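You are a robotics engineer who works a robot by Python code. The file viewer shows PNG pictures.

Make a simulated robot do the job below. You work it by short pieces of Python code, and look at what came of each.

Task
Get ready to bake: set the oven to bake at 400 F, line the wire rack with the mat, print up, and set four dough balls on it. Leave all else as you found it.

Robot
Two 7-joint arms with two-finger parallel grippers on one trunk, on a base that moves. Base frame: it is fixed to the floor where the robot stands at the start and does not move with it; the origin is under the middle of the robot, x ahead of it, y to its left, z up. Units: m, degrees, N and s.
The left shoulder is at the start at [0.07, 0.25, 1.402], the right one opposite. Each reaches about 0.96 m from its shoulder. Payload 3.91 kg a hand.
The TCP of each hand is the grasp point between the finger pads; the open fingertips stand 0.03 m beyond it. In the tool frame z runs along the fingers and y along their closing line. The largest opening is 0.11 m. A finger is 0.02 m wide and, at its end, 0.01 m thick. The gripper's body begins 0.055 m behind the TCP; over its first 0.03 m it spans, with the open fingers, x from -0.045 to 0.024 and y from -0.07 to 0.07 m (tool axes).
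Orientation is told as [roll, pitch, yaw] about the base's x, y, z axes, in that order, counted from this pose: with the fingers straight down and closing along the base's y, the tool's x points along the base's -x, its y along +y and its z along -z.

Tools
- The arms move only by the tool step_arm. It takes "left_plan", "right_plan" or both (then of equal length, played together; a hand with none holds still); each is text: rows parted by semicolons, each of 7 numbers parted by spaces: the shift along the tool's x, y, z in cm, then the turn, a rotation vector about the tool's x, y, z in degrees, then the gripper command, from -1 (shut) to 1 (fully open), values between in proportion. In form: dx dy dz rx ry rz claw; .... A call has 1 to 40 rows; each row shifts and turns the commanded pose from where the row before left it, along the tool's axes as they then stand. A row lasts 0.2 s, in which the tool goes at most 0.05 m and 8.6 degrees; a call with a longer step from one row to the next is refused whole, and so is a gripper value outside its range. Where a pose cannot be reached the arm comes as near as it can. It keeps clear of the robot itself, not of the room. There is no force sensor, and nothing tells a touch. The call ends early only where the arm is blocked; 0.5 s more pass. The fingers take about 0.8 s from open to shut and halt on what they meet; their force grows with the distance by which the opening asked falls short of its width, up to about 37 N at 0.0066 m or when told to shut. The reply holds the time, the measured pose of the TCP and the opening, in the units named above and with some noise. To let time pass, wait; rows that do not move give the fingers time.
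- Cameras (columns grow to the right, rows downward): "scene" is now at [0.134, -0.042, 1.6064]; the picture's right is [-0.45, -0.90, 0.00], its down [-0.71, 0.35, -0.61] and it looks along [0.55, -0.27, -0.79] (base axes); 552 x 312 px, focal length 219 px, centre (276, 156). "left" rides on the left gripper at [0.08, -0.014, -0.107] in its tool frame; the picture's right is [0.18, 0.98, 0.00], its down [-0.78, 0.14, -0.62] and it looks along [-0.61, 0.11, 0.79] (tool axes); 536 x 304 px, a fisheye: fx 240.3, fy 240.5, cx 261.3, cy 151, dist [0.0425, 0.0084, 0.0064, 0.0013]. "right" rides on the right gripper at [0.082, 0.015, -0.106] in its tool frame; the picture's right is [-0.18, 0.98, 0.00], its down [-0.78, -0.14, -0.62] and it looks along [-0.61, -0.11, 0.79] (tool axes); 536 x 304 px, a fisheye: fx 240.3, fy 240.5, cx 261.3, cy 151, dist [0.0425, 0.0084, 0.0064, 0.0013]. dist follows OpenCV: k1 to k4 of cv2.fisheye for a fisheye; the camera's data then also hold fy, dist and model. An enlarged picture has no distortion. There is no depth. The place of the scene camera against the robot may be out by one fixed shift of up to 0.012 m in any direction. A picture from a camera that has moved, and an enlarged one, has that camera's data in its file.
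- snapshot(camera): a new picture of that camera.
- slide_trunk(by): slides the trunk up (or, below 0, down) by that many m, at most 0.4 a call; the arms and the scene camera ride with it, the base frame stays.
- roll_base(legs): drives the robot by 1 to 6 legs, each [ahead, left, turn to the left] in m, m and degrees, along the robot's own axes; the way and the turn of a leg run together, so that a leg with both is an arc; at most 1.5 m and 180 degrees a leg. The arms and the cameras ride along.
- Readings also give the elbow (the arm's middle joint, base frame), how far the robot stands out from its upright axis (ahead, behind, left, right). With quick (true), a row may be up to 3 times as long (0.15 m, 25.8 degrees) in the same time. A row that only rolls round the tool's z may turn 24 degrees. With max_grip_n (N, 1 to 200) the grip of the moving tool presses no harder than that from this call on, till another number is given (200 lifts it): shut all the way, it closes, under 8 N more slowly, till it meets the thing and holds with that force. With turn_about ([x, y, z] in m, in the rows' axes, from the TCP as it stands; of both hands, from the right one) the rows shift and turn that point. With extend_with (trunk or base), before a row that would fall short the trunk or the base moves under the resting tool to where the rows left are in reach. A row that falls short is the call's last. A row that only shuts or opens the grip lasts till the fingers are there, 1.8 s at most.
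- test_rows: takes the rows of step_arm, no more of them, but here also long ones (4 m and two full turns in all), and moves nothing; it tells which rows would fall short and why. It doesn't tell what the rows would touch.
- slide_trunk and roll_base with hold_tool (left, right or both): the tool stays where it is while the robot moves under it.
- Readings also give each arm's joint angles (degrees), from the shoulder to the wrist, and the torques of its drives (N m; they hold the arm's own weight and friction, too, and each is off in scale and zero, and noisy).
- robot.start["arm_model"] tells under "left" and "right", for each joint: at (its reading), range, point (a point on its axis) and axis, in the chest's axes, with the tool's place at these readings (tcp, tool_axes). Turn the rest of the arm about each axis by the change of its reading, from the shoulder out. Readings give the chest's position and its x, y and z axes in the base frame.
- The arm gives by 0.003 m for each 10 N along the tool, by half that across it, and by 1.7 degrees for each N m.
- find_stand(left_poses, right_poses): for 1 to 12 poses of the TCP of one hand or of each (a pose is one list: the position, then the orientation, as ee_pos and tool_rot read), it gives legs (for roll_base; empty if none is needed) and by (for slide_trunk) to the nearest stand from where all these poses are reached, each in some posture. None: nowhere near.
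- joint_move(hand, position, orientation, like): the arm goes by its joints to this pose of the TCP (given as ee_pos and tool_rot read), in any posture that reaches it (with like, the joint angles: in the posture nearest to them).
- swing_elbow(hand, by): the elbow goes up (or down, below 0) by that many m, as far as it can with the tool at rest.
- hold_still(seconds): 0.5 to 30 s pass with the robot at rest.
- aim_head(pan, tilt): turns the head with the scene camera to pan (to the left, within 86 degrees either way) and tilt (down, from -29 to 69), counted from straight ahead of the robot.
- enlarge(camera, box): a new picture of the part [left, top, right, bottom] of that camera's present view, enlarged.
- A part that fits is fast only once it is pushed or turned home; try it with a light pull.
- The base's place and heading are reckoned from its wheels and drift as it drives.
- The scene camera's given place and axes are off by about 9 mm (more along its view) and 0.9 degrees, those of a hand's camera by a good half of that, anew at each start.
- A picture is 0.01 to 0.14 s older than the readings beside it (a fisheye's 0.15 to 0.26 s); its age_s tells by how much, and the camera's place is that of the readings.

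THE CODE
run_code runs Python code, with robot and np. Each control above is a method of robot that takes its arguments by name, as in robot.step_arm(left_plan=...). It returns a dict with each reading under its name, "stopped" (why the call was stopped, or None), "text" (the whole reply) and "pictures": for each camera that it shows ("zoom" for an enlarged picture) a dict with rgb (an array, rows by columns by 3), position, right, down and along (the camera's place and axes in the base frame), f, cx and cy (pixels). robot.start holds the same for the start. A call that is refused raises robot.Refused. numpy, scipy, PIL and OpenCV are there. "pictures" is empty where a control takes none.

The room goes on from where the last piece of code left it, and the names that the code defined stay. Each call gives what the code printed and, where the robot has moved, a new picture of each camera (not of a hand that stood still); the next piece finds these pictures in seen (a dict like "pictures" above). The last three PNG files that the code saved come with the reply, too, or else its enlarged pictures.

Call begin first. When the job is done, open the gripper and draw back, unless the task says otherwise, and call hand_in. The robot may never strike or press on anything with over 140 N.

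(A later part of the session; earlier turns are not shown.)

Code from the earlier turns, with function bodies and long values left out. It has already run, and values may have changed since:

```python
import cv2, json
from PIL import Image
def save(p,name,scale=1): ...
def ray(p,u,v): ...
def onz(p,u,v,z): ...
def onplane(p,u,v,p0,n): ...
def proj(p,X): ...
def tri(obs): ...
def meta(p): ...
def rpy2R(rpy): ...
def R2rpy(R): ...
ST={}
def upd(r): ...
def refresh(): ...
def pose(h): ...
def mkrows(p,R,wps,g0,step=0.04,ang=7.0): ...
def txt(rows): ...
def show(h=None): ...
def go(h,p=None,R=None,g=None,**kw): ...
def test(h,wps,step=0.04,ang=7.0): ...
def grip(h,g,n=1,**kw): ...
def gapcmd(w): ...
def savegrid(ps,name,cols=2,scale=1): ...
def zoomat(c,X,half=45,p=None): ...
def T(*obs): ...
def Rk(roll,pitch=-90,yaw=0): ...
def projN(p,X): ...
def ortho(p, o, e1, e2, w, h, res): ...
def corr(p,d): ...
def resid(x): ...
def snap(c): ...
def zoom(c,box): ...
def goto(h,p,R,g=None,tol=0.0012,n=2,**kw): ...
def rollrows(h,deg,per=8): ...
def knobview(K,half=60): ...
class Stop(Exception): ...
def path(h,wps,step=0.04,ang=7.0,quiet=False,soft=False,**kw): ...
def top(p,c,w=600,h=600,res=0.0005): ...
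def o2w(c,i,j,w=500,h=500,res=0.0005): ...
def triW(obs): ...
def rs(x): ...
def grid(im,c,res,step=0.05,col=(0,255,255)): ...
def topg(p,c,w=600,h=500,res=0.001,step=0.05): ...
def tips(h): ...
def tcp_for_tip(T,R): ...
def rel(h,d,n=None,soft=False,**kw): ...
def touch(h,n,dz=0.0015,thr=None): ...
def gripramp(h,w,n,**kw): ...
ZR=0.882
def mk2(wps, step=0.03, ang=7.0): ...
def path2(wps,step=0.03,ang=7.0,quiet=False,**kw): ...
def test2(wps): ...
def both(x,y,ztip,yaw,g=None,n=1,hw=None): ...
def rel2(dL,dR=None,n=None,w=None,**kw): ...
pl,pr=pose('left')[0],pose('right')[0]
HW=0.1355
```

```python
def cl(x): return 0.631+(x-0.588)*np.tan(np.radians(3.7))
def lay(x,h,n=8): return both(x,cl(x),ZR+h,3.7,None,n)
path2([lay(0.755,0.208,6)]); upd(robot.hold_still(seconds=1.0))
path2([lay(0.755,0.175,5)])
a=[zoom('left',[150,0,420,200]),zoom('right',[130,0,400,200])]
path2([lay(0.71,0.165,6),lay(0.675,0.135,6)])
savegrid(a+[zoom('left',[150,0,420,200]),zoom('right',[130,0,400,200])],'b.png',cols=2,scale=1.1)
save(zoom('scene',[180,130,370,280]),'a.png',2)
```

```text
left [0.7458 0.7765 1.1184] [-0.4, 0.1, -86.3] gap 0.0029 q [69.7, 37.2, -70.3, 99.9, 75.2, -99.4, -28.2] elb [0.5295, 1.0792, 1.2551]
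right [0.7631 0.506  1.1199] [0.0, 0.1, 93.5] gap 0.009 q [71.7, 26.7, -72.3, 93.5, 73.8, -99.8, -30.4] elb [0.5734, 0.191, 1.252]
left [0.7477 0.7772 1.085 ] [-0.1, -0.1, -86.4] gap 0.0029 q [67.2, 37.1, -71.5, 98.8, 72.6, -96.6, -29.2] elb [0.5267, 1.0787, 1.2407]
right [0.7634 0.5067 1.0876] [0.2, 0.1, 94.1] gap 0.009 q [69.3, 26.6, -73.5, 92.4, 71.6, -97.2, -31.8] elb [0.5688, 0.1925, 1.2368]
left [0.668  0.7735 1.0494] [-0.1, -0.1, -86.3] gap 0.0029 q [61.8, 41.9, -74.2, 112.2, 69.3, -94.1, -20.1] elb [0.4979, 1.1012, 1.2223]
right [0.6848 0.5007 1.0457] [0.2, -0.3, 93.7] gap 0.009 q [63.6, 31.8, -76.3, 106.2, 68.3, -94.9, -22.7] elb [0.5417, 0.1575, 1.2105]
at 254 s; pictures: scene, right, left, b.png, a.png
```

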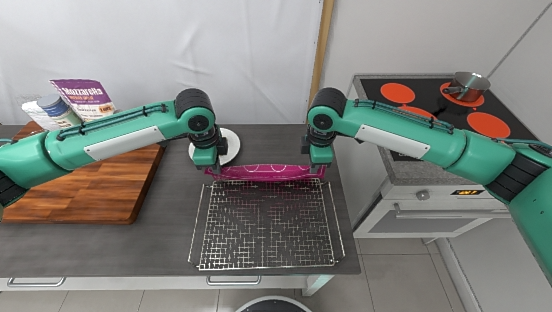

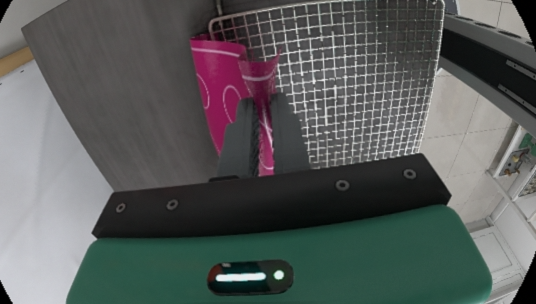

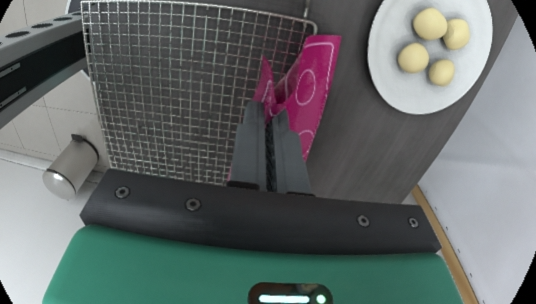

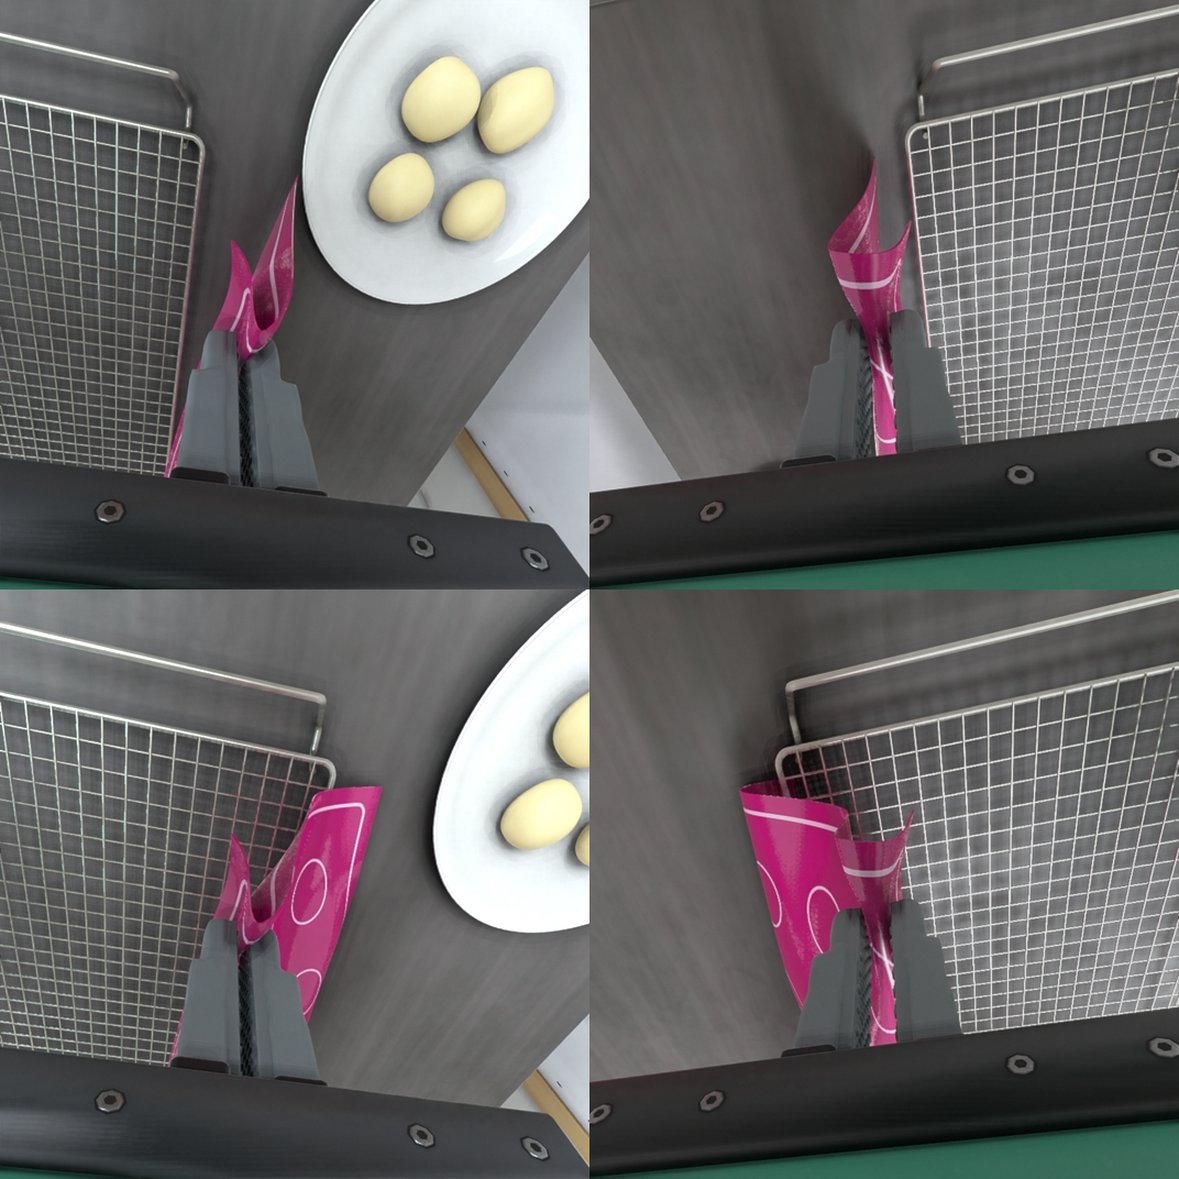

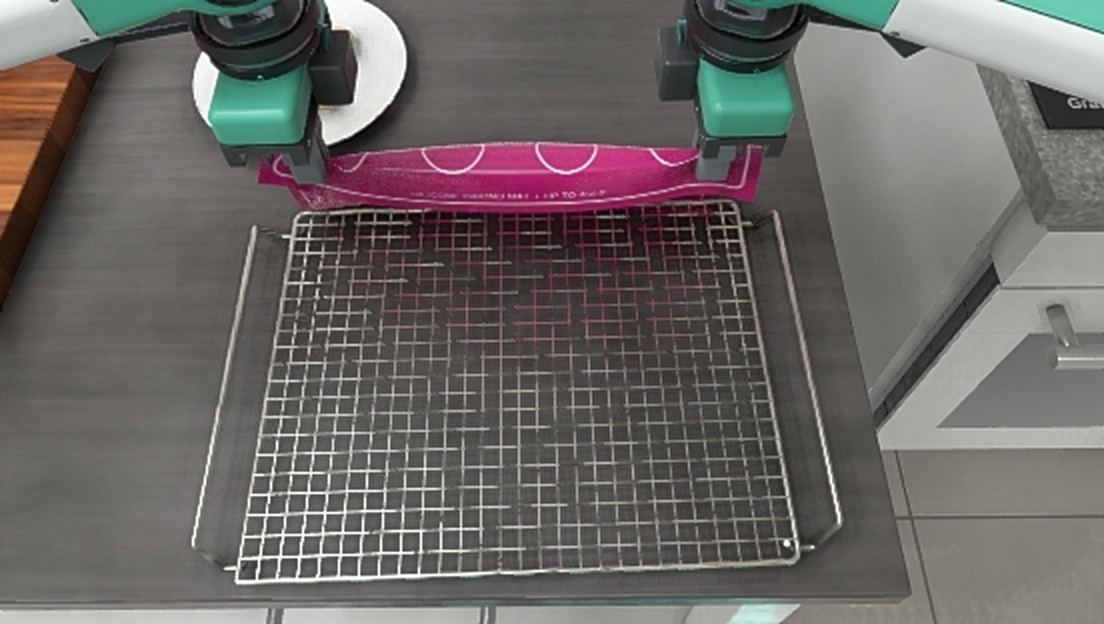

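```python
path2([lay(0.62,0.098,8),lay(0.57,0.06,8)])
upd(robot.hold_still(seconds=0.5))
a=snap('left');b=snap('right')
savegrid([a,b],'b.png',cols=1,scale=2)
zs=zoom('scene',[180,150,370,290]); save(zs,'a.png',2)
savegrid([topg(a,[0.66,0.76,ZR],500,500,0.0005,0.02),topg(b,[0.68,0.51,ZR],500,500,0.0005,0.02)],'c.png',cols=2,scale=1.3)
```

```text
left [0.5597 0.765  0.972 ] [-0.1, 0.0, -86.3] gap 0.0029 q [50.7, 45.1, -80.4, 123.8, 56.8, -89.3, -10.1] elb [0.4532, 1.1194, 1.1747]
right [0.5785 0.4949 0.9722] [-0.4, 0.4, 93.6] gap 0.009 q [53.7, 35.9, -82.5, 118.9, 57.0, -91.5, -12.6] elb [0.4962, 0.1331, 1.1658]
at 258 s; pictures: scene, right, left, b.png, a.png, c.png
```

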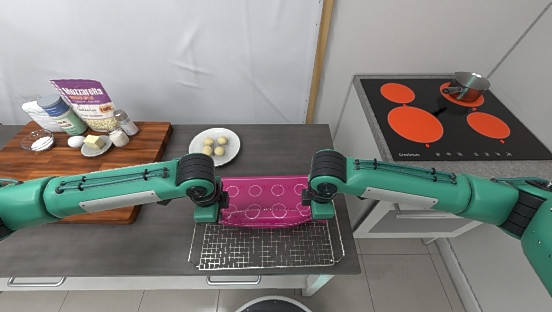

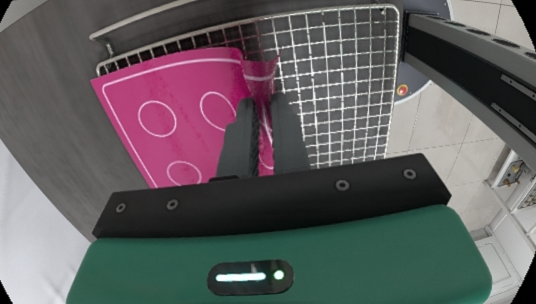

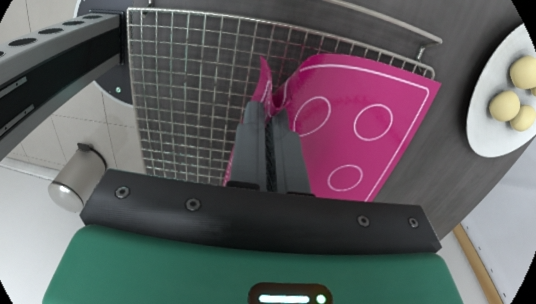

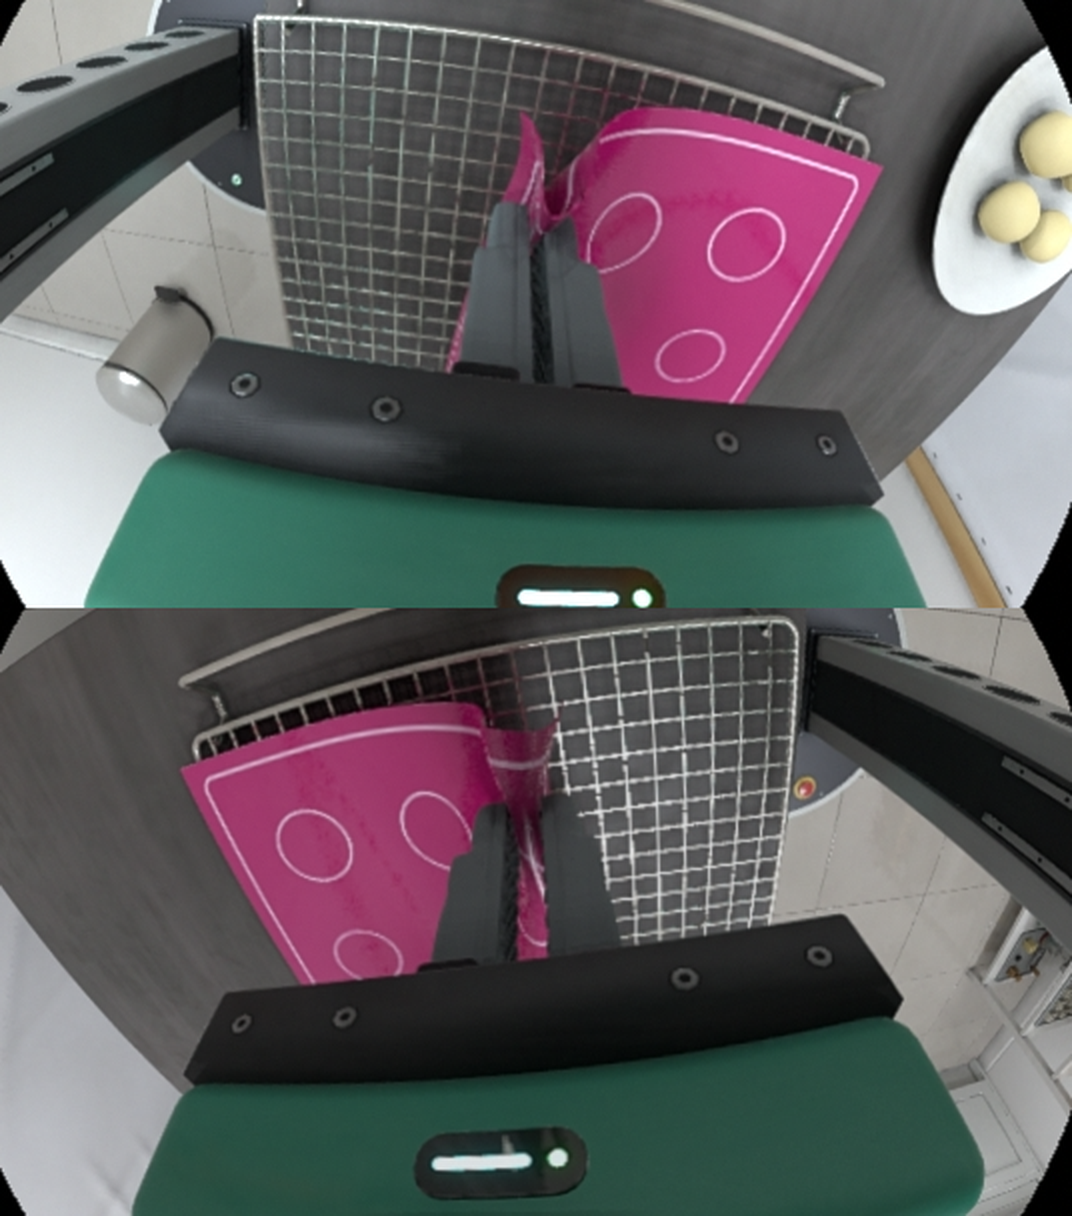

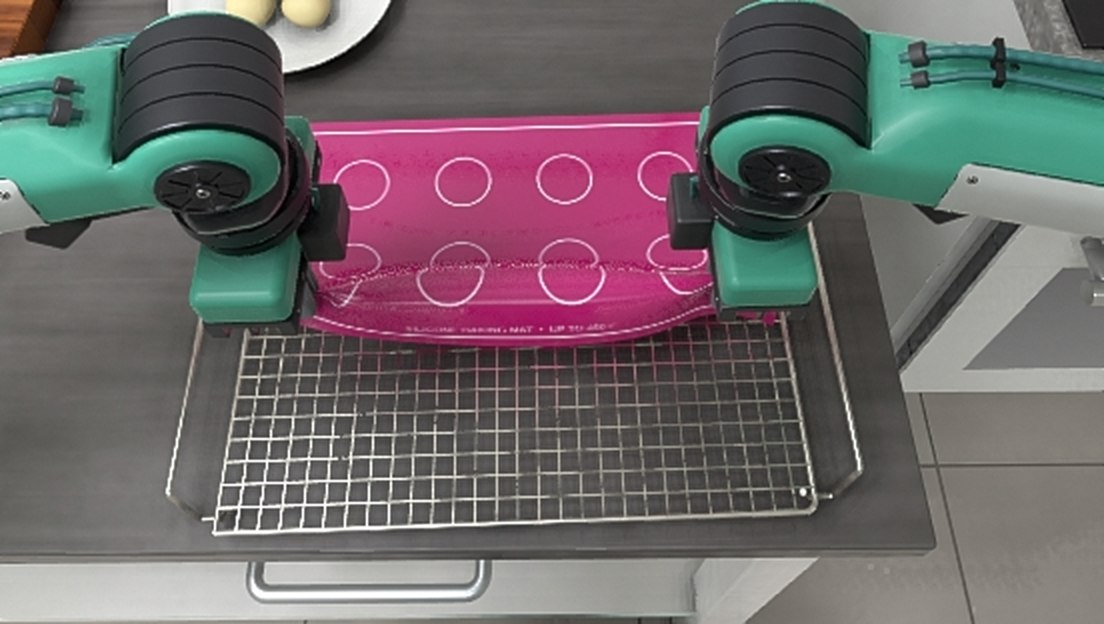

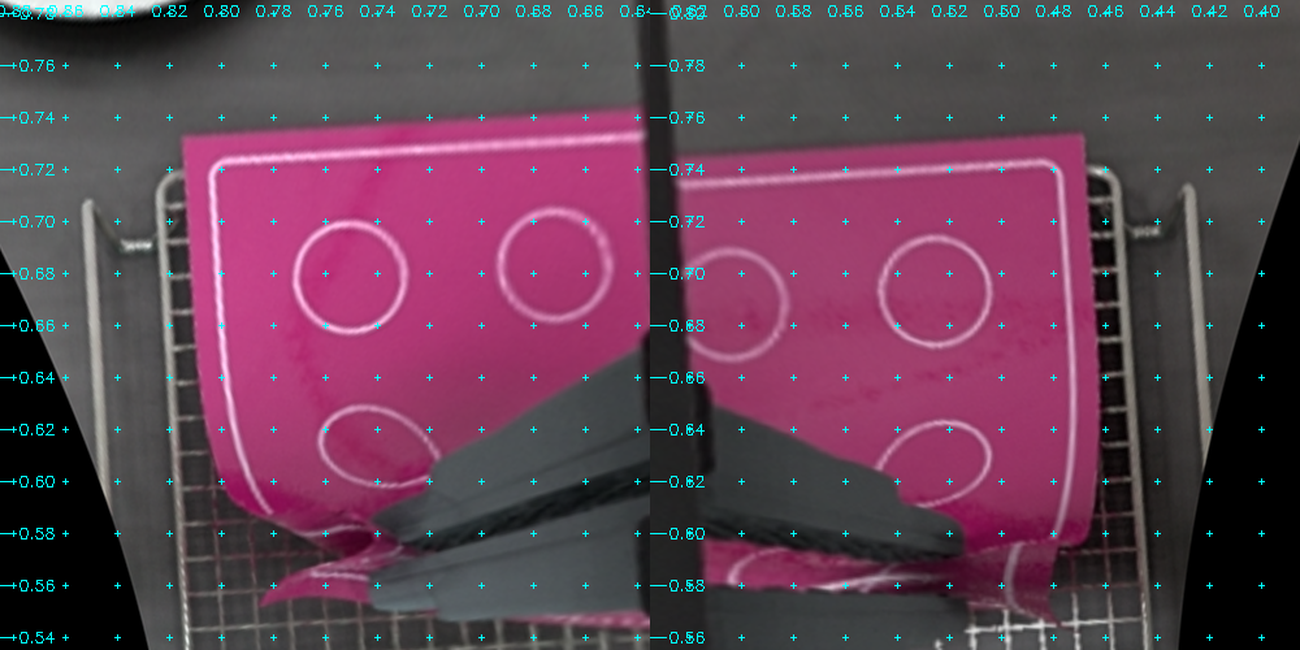

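```python
def lay(x,h,n=8): return both(x,cl(x)-0.001,ZR+h,3.7,None,n)
path2([lay(0.545,0.06,6),lay(0.531,0.035,6)])
upd(robot.hold_still(seconds=0.5))
a=snap('left');b=snap('right')
savegrid([zoom('left',[130,0,420,200]),zoom('right',[130,0,420,200])],'b.png',cols=2,scale=1.2)
zs=zoom('scene',[180,150,370,290]); save(zs,'a.png',2)
savegrid([topg(a,[0.64,0.76,ZR],500,500,0.0005,0.02),topg(b,[0.66,0.51,ZR],500,500,0.0005,0.02)],'c.png',cols=2,scale=1.3)
```

```text
left [0.5212 0.7595 0.9472] [0.4, 0.4, -86.3] gap 0.0029 q [46.7, 45.1, -83.4, 126.6, 50.5, -88.6, -6.4] elb [0.4375, 1.1212, 1.164]
right [0.5391 0.4903 0.9465] [0.1, 0.3, 93.6] gap 0.009 q [49.7, 37.3, -85.1, 122.0, 52.4, -90.0, -10.0] elb [0.481, 0.125, 1.1514]
at 262 s; pictures: scene, right, left, b.png, a.png, c.png
```

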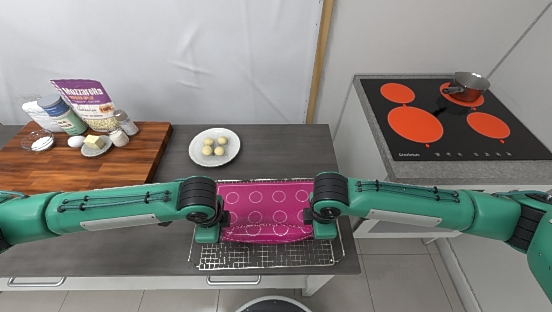

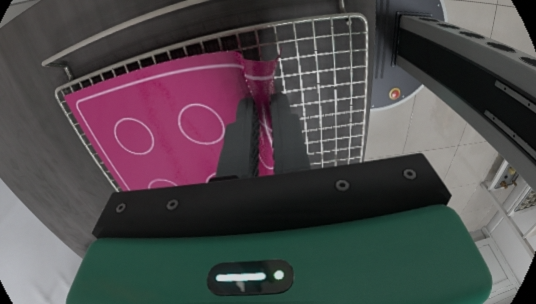

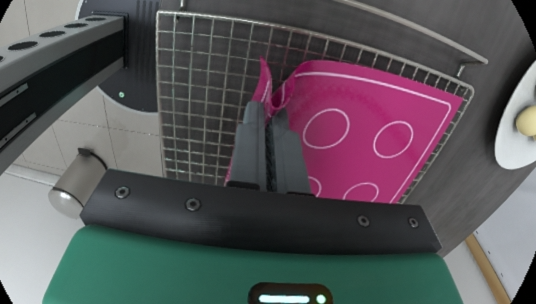

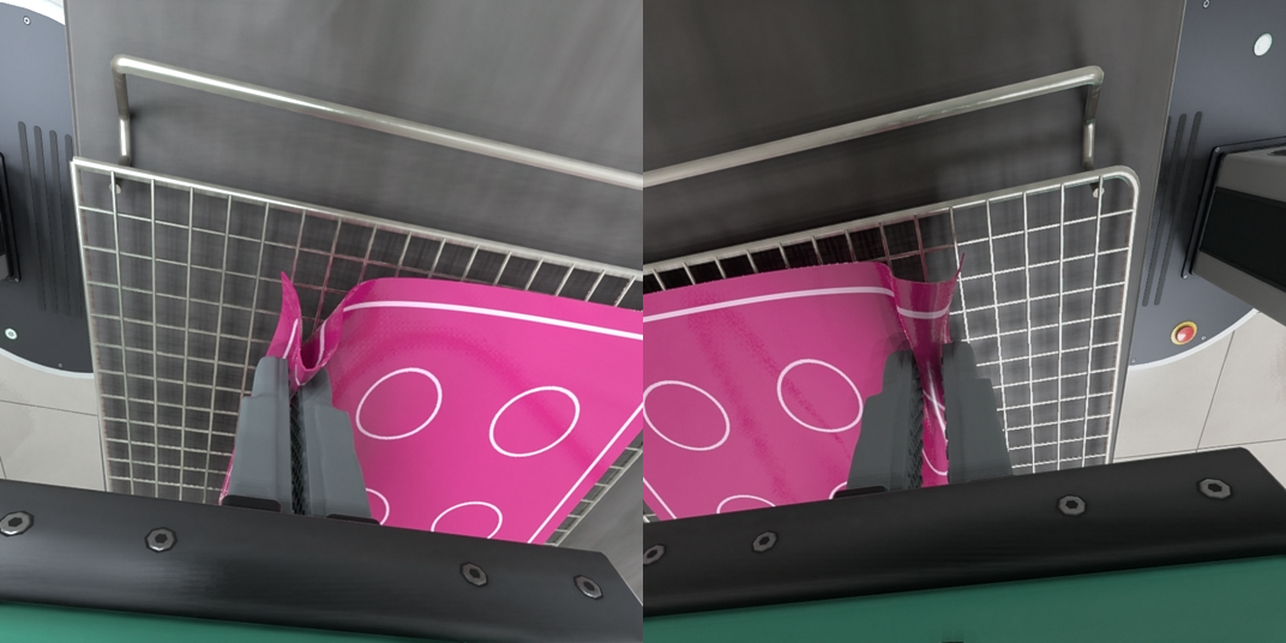

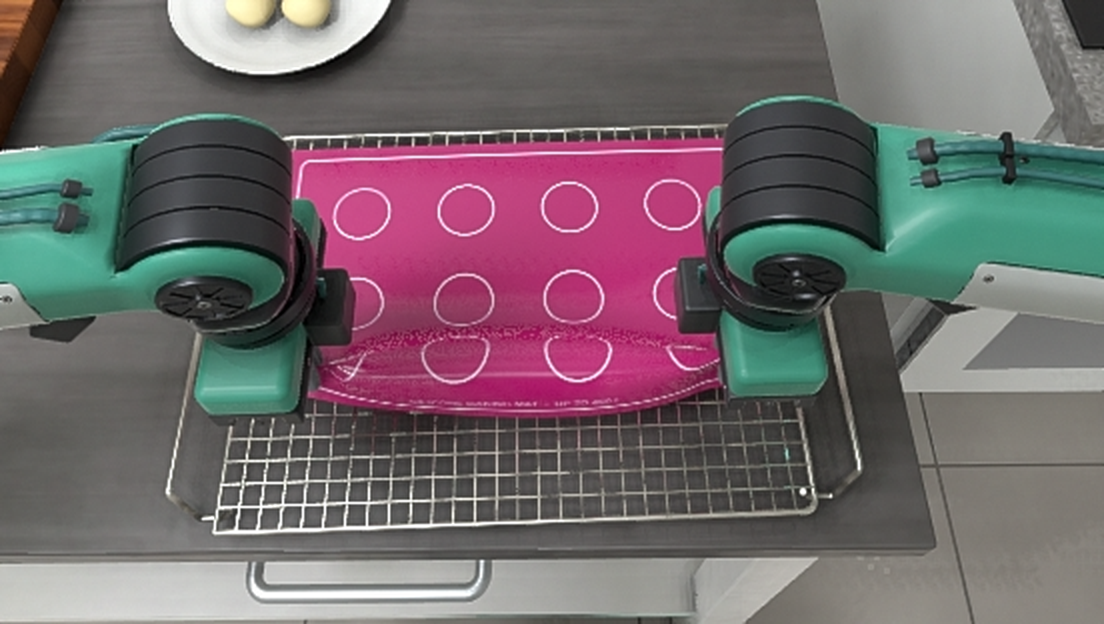

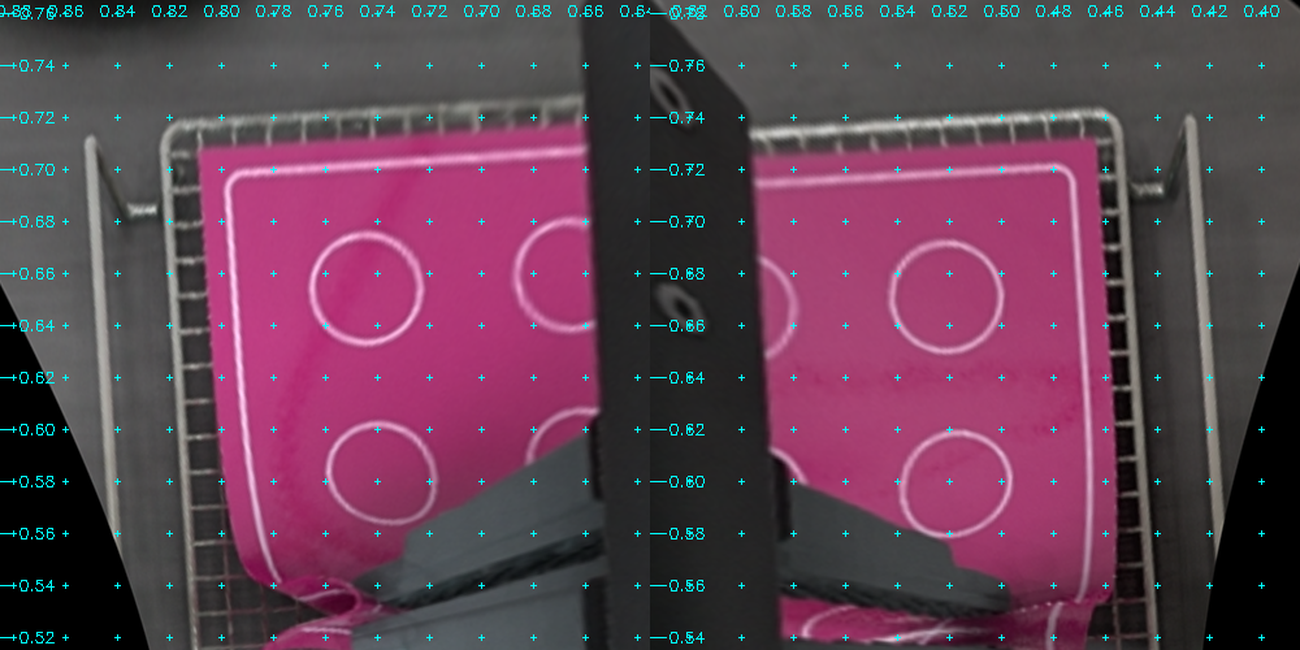

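```python
rel2([-0.003,0,-0.006],n=2)
rel2([-0.022,-0.0014,0],n=4,w=0.075)
upd(robot.hold_still(seconds=1.0))
savegrid([zoom('left',[100,0,420,200]),zoom('right',[100,0,420,200])],'b.png',cols=2,scale=1.2)
zs=zoom('scene',[180,150,370,290]); save(zs,'a.png',2)
```

```text
left [0.5195, 0.761, 0.9401] 0.0029 [21.08, 6.98, 4.5, 7.04, -0.23, -0.58, -0.05]
right [0.5381, 0.4887, 0.9398] 0.009 [14.21, 3.57, 5.61, 3.7, -0.08, -0.26, -0.06]
left [0.4971, 0.759, 0.9385] 0.0746 [20.92, 6.2, 4.31, 7.57, 0.05, -0.25, -0.02]
right [0.5148, 0.4878, 0.9406] 0.0748 [13.79, 2.63, 5.47, 3.75, 0.05, 0.07, -0.07]
at 264 s; pictures: scene, right, left, b.png, a.png
```

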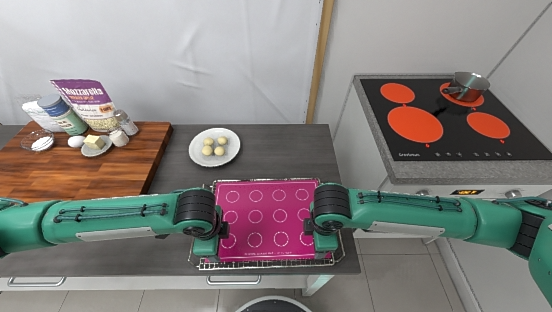

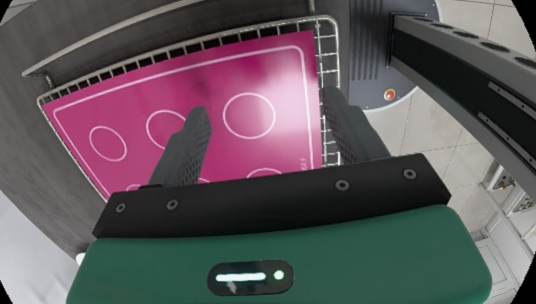

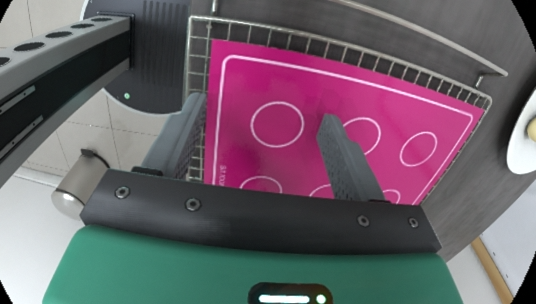

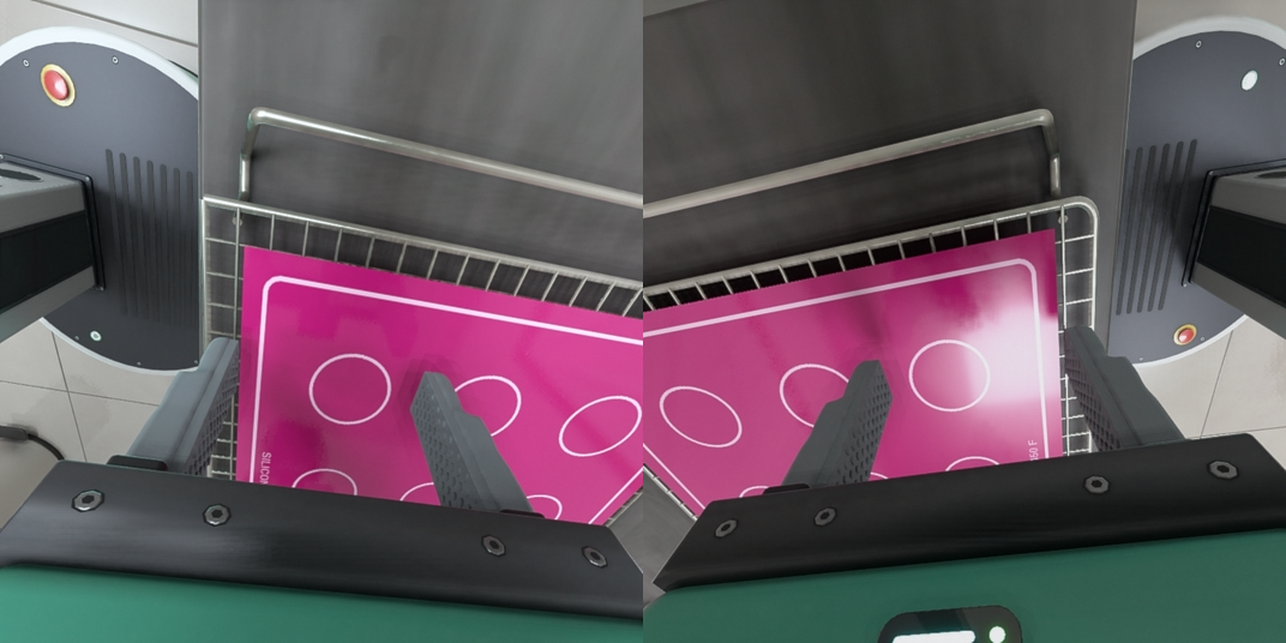

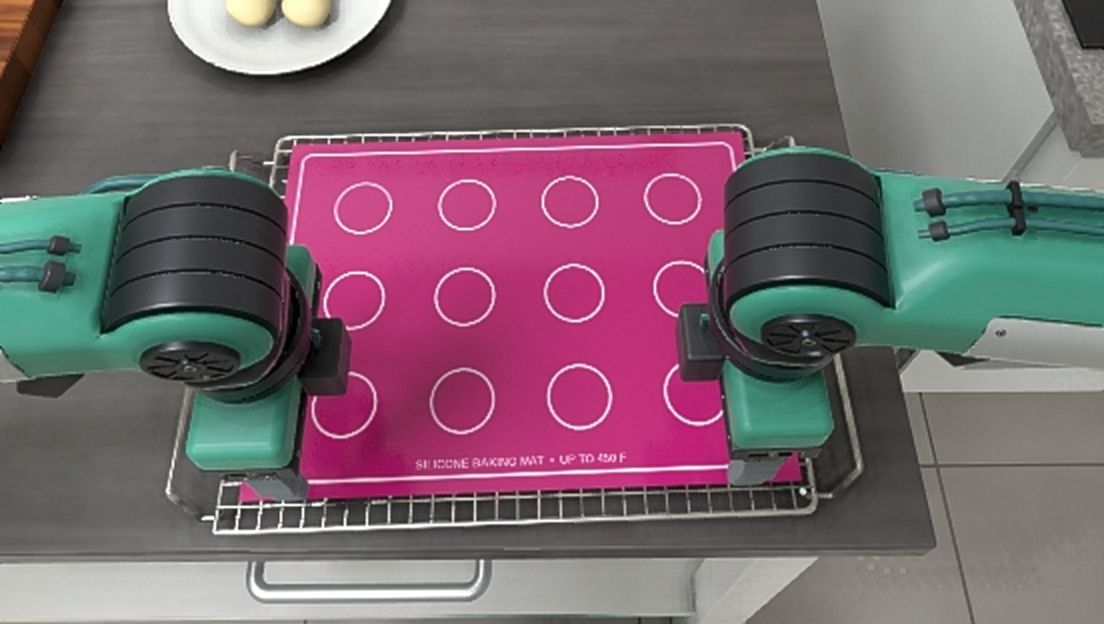

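```python
rel2([0.02,0,0.10],n=5)
go('right',[0.56,0.33,1.08],Rk(0,0,60))
PN=np.array([0.88,0.863,0.884])
wp=[([0.70,0.84,1.06],Rk(0,0,-45),1),([0.82,0.865,1.02],Rk(0,-5,0))]
test('left',wp); path('left',wp); refresh()
D1=zoomat('left',PN,70)
go('left',[0.86,0.93,1.02],Rk(0,-5,-60)); refresh(); D2=zoomat('left',PN,70)
D3=zoomat('scene',PN,40)
savegrid([topg(v,PN,500,500,0.0005,0.02) for v in (D1,D2,D3)],'a.png',cols=3)
save(zoom('scene',[180,160,370,290]),'b.png',2)
```

```text
left [0.5177, 0.7606, 1.04] 0.0746 [22.33, 4.95, 4.83, 5.58, -0.07, -0.14, -0.05]
right [0.5351, 0.49, 1.0391] 0.0748 [14.56, 2.8, 5.87, 3.04, -0.08, 0.11, -0.06]
right [0.5598 0.3287 1.0809] [-0.3, -0.6, 60.3] gap 0.0748 q [54.4, 64.4, -67.0, 133.4, 72.2, -92.4, 5.6] elb [0.3875, -0.0046, 1.2571]
every row is in reach
left [0.8195 0.8662 1.0199] [0.0, -4.9, 0.2] gap 0.1097 q [58.4, 38.6, -63.4, 84.5, 62.3, -88.9, 39.3] elb [0.502, 1.0879, 1.2023]
left [0.8612 0.9297 1.019 ] [-0.4, -4.9, -59.8] gap 0.1097 q [62.9, 39.6, -65.5, 70.4, 71.5, -84.9, -33.7] elb [0.5063, 1.0917, 1.2247]
at 275 s; pictures: scene, right, left, a.png, b.png
```

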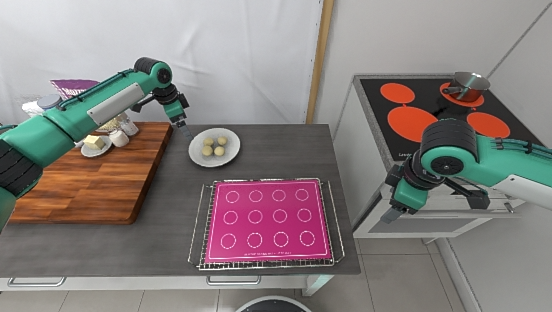

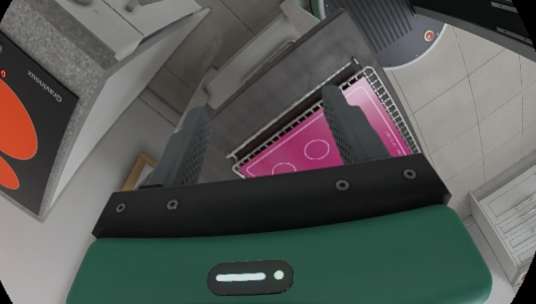

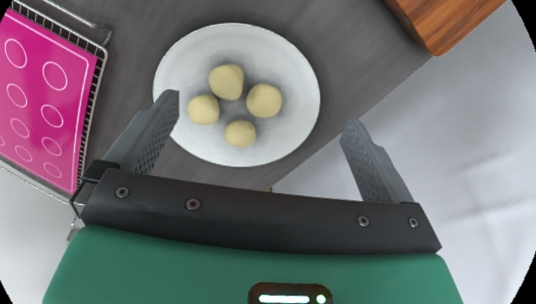

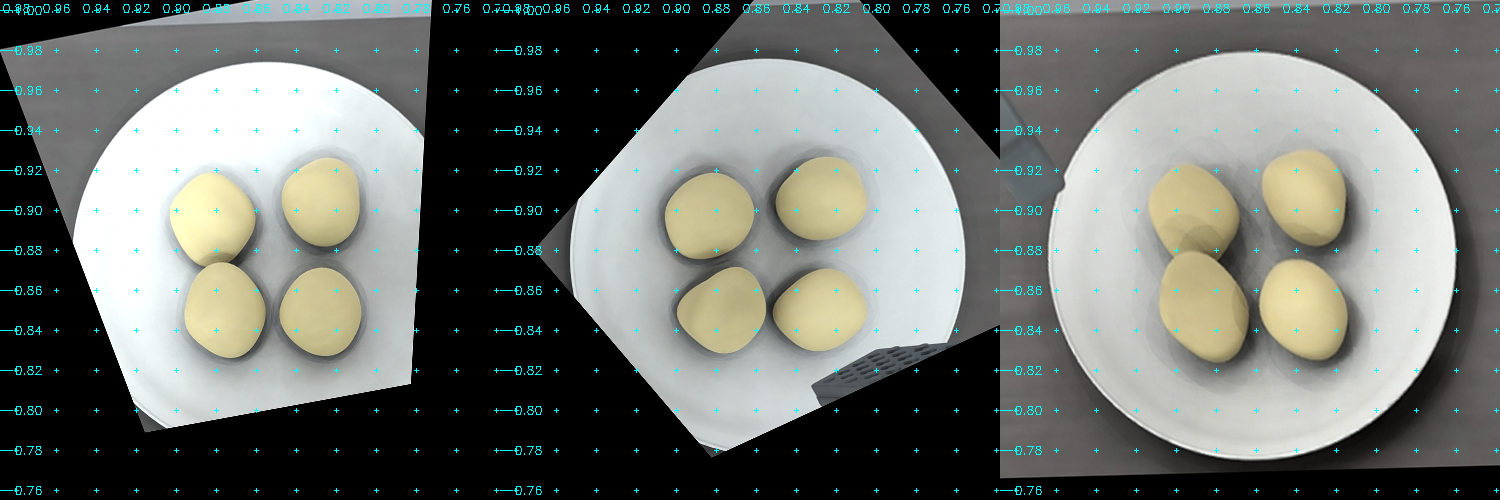

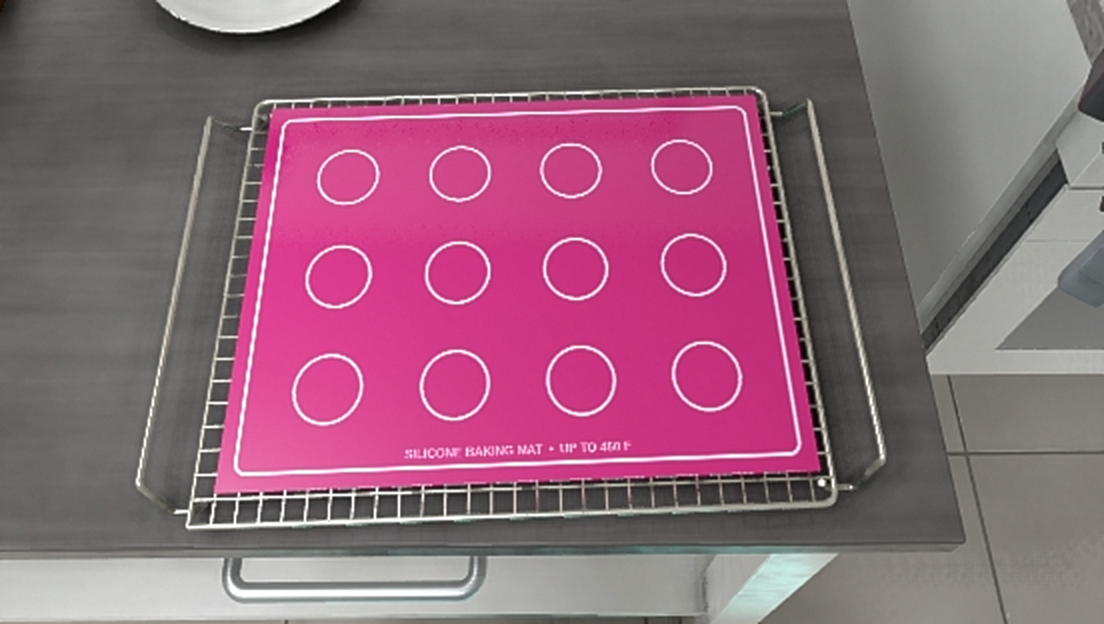

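```python
cM=np.array([0.595,0.631,0.883]); VM=[]
for p,R in [([0.62,0.72,1.05],Rk(0,0,-60)),([0.56,0.64,1.05],Rk(0,0,0)),([0.60,0.55,1.04],Rk(0,0,40))]:
    go('left',p,R); refresh(); VM.append(zoomat('left',cM+[0.02,0,0],130))
savegrid([topg(v,cM,700,540,0.0006,0.05) for v in VM],'a.png',cols=2)
```

```text
left [0.6166 0.7215 1.0511] [0.3, -0.2, -60.4] gap 0.1097 q [57.7, 36.3, -72.4, 118.8, 65.6, -99.4, 15.6] elb [0.5083, 1.0727, 1.1888]
left [0.5615 0.6393 1.0495] [0.3, 0.3, 0.2] gap 0.1097 q [58.6, 25.1, -78.2, 121.1, 64.2, -102.2, 90.1] elb [0.5391, 1.0014, 1.1758]
left [0.6001 0.5514 1.041 ] [-0.1, 0.3, 39.8] gap 0.1097 q [61.6, 12.6, -80.4, 106.5, 63.9, -99.7, 128.6] elb [0.5731, 0.9197, 1.1755]
at 283 s; pictures: scene, left, a.png
```

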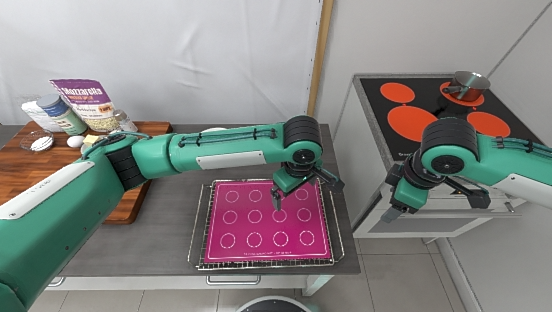

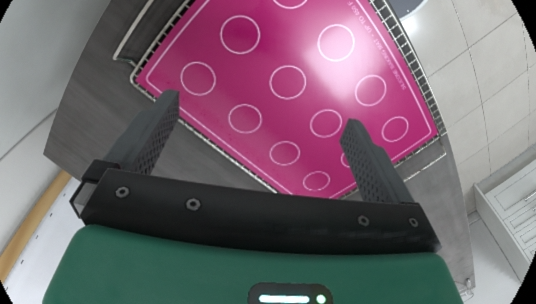

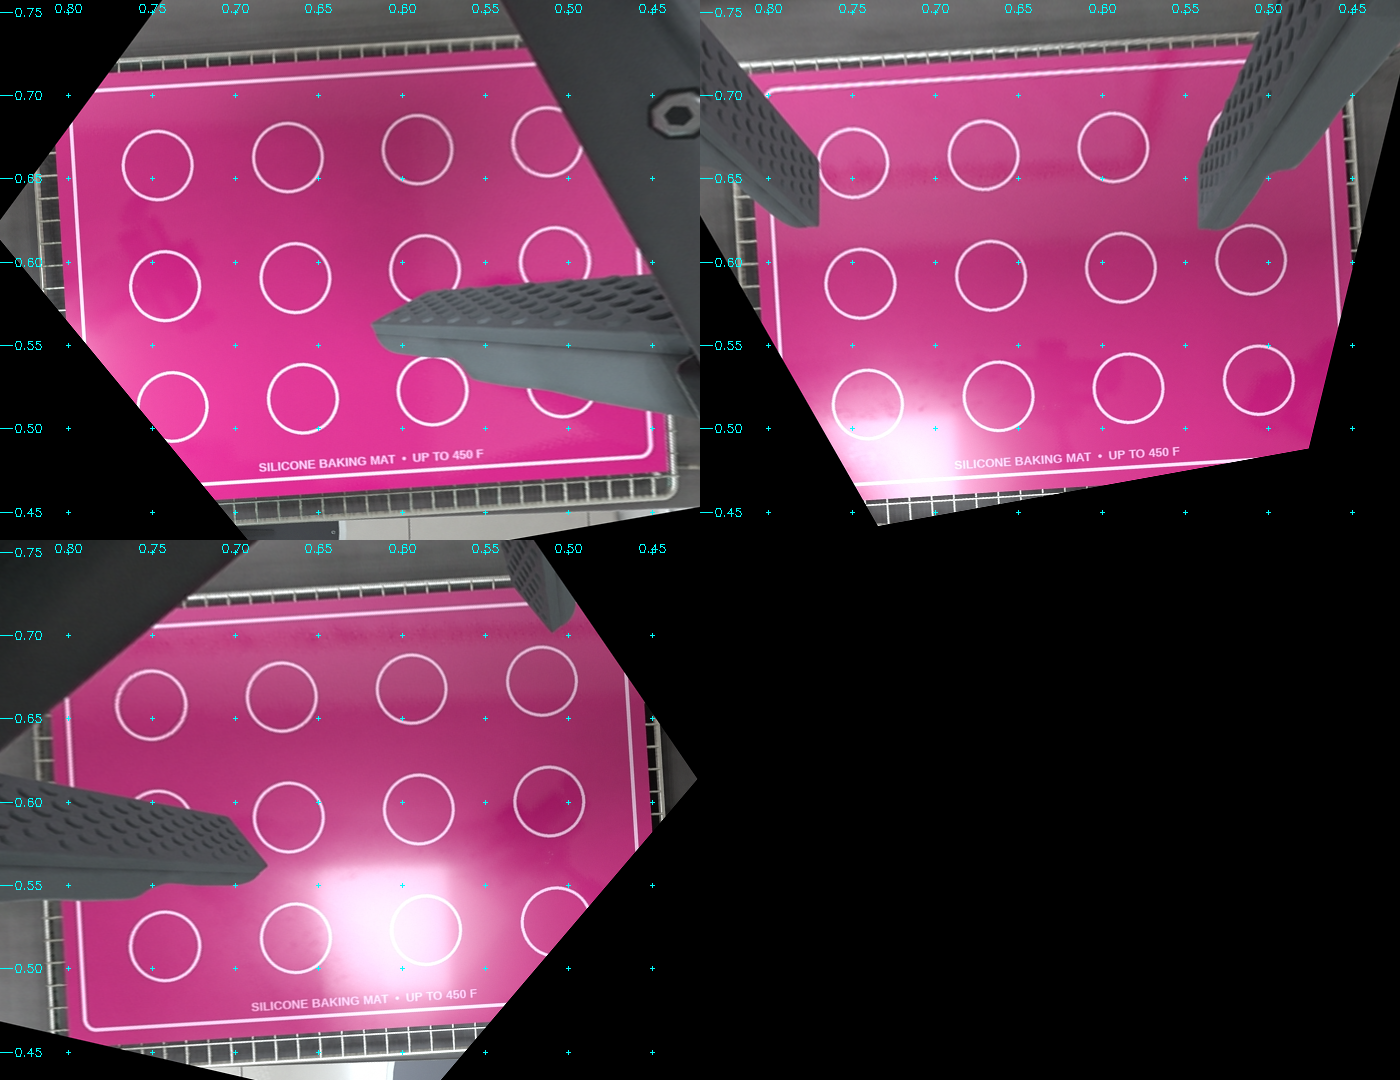

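```python
RG={'b1':[(157.5,165),(153,163),(151,165)],'b3':[(417.5,149),(413,147),(411.5,149)],'f2':[(303,398.5),(298.5,396),(296,398)],'f4':[None,(559,380),(556,382)],'b2':[(288,157),(283.5,155),(281.5,157)]}
RW={}
for k,v in RG.items():
    X,e=triW([(VM[i],o2w(cM,*q,w=700,h=540,res=0.0006)) for i,q in enumerate(v) if q]); RW[k]=X; print(k,X,e)
BW={'BL':[(212,219),(209,216)],'BR':[(321,202),(321,198)],'FL':[(224,310),(222,311)],'FR':[(320,311),(320,310)]}
BP={}
for k,v in BW.items():
    X,e=triW([(p,o2w(PN,*q)) for p,q in zip((D1,D2),v)]); BP[k]=X; print(k,X,e)
gB=gapcmd(0.056)
def hover(k,yaw):
    b=BP[k]; R=Rk(0,0,yaw)
    path('left',[([b[0]-0.05,b[1]-0.02,1.02],R,gB),([b[0],b[1],0.96],R)],quiet=True)
    goto('left',[b[0],b[1],0.945],R); refresh()
    z=zoomat('left',[b[0],b[1],0.884],90)
    im=topg(z,[b[0],b[1],0.884],500,500,0.0003,0.02)
    P,R=pose('left'); g=ST['left_finger_gap']
    for sy in(-1,1):
        q=[P+R@np.array([sx*0.01,sy*(g/2+t),0]) for sx,t in((-1,0),(1,0),(1,0.01),(-1,0.01))]
        cv2.polylines(im,[np.array([[250-(x[1]-b[1])/0.0003,250-(x[0]-b[0])/0.0003] for x in q],np.int32)],True,(255,0,0),1)
    return im
Image.fromarray(hover('FL',-45)).resize((900,900)).save('a.png')
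```

```text
b1 [0.6567 0.747  0.8868] [0.0001 0.0003 0.0003]
b3 [0.6663 0.5931 0.8865] [0.0002 0.0005 0.0004]
f2 [0.5187 0.661  0.8871] [0.0002 0.0003 0.0002]
f4 [0.5283 0.5072 0.887 ] [0.0001 0.0001]
b2 [0.6614 0.6698 0.8868] [0.0002 0.0004 0.0003]
BL [0.8978 0.8823 0.881 ] [0.0003 0.0003]
BR [0.9059 0.8271 0.8826] [0.0007 0.0007]
FL [0.8501 0.8763 0.883 ] [0.0004 0.0004]
FR [0.8499 0.8279 0.8836] [0.0002 0.0002]
left [0.8501 0.8767 0.9456] [0.1, 0.1, -45.1] gap 0.0562 q [66.6, 33.9, -83.5, 67.2, 74.4, -76.3, -11.4] elb [0.5374, 1.0576, 1.2297]
at 288 s; pictures: scene, left, a.png
```

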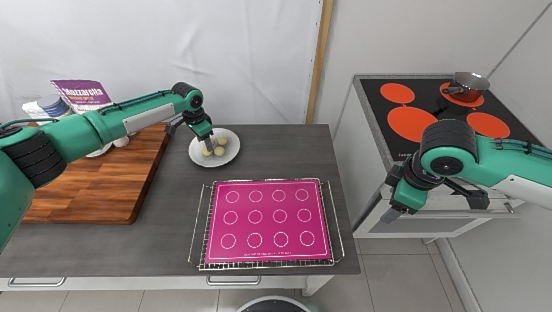

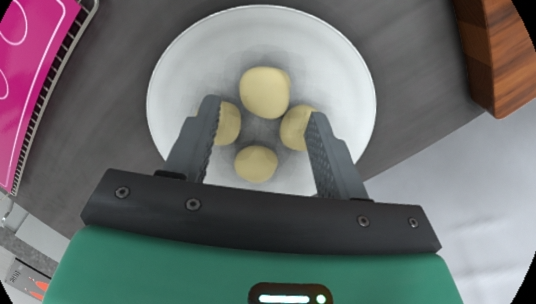

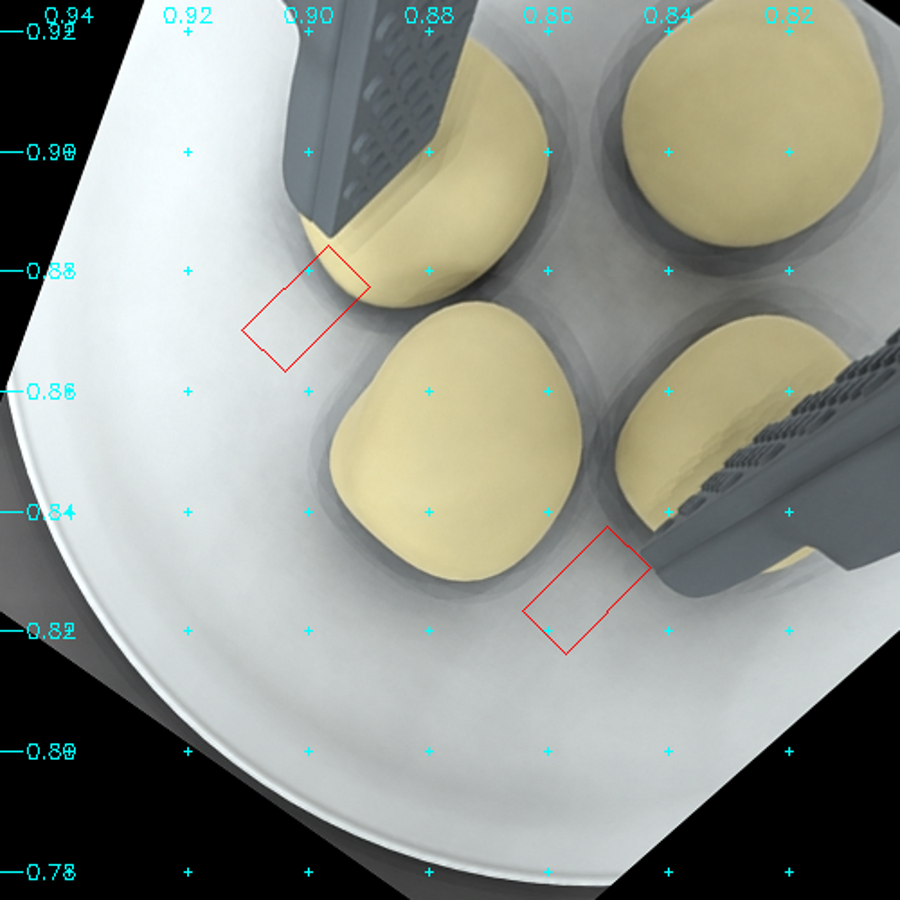

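```python
def hover(k,yaw,via=True):
    b=BP[k]; R=Rk(0,0,yaw)
    if via: path('left',[([b[0]-0.04,b[1]-0.02,1.0],R,gB),([b[0],b[1],0.96],R)],quiet=True)
    goto('left',[b[0],b[1],0.945],R,g=gB); refresh()
    z=zoomat('left',[b[0],b[1],0.884],90)
    im=topg(z,[b[0],b[1],0.884],500,500,0.0003,0.02)
    P,R=pose('left'); g=ST['left_finger_gap']
    for sy in(-1,1):
        q=[P+R@np.array([sx*0.01,sy*(g/2+t),0]) for sx,t in((-1,0),(1,0),(1,0.01),(-1,0.01))]
        cv2.polylines(im,[np.array([[250-(x[1]-b[1])/0.0003,250-(x[0]-b[0])/0.0003] for x in q],np.int32)],True,(255,0,0),1)
    return im
BP['BR']=np.array([0.9045,0.8275,0.883])
Image.fromarray(hover('BR',-45,False)).resize((900,900)).save('a.png')
```

```text
left [0.9041 0.8277 0.9456] [0.1, 0.1, -45.1] gap 0.0562 q [69.2, 21.9, -84.1, 50.3, 76.0, -76.1, -16.4] elb [0.5769, 0.9823, 1.2292]
at 290 s; pictures: scene, left, a.png
```

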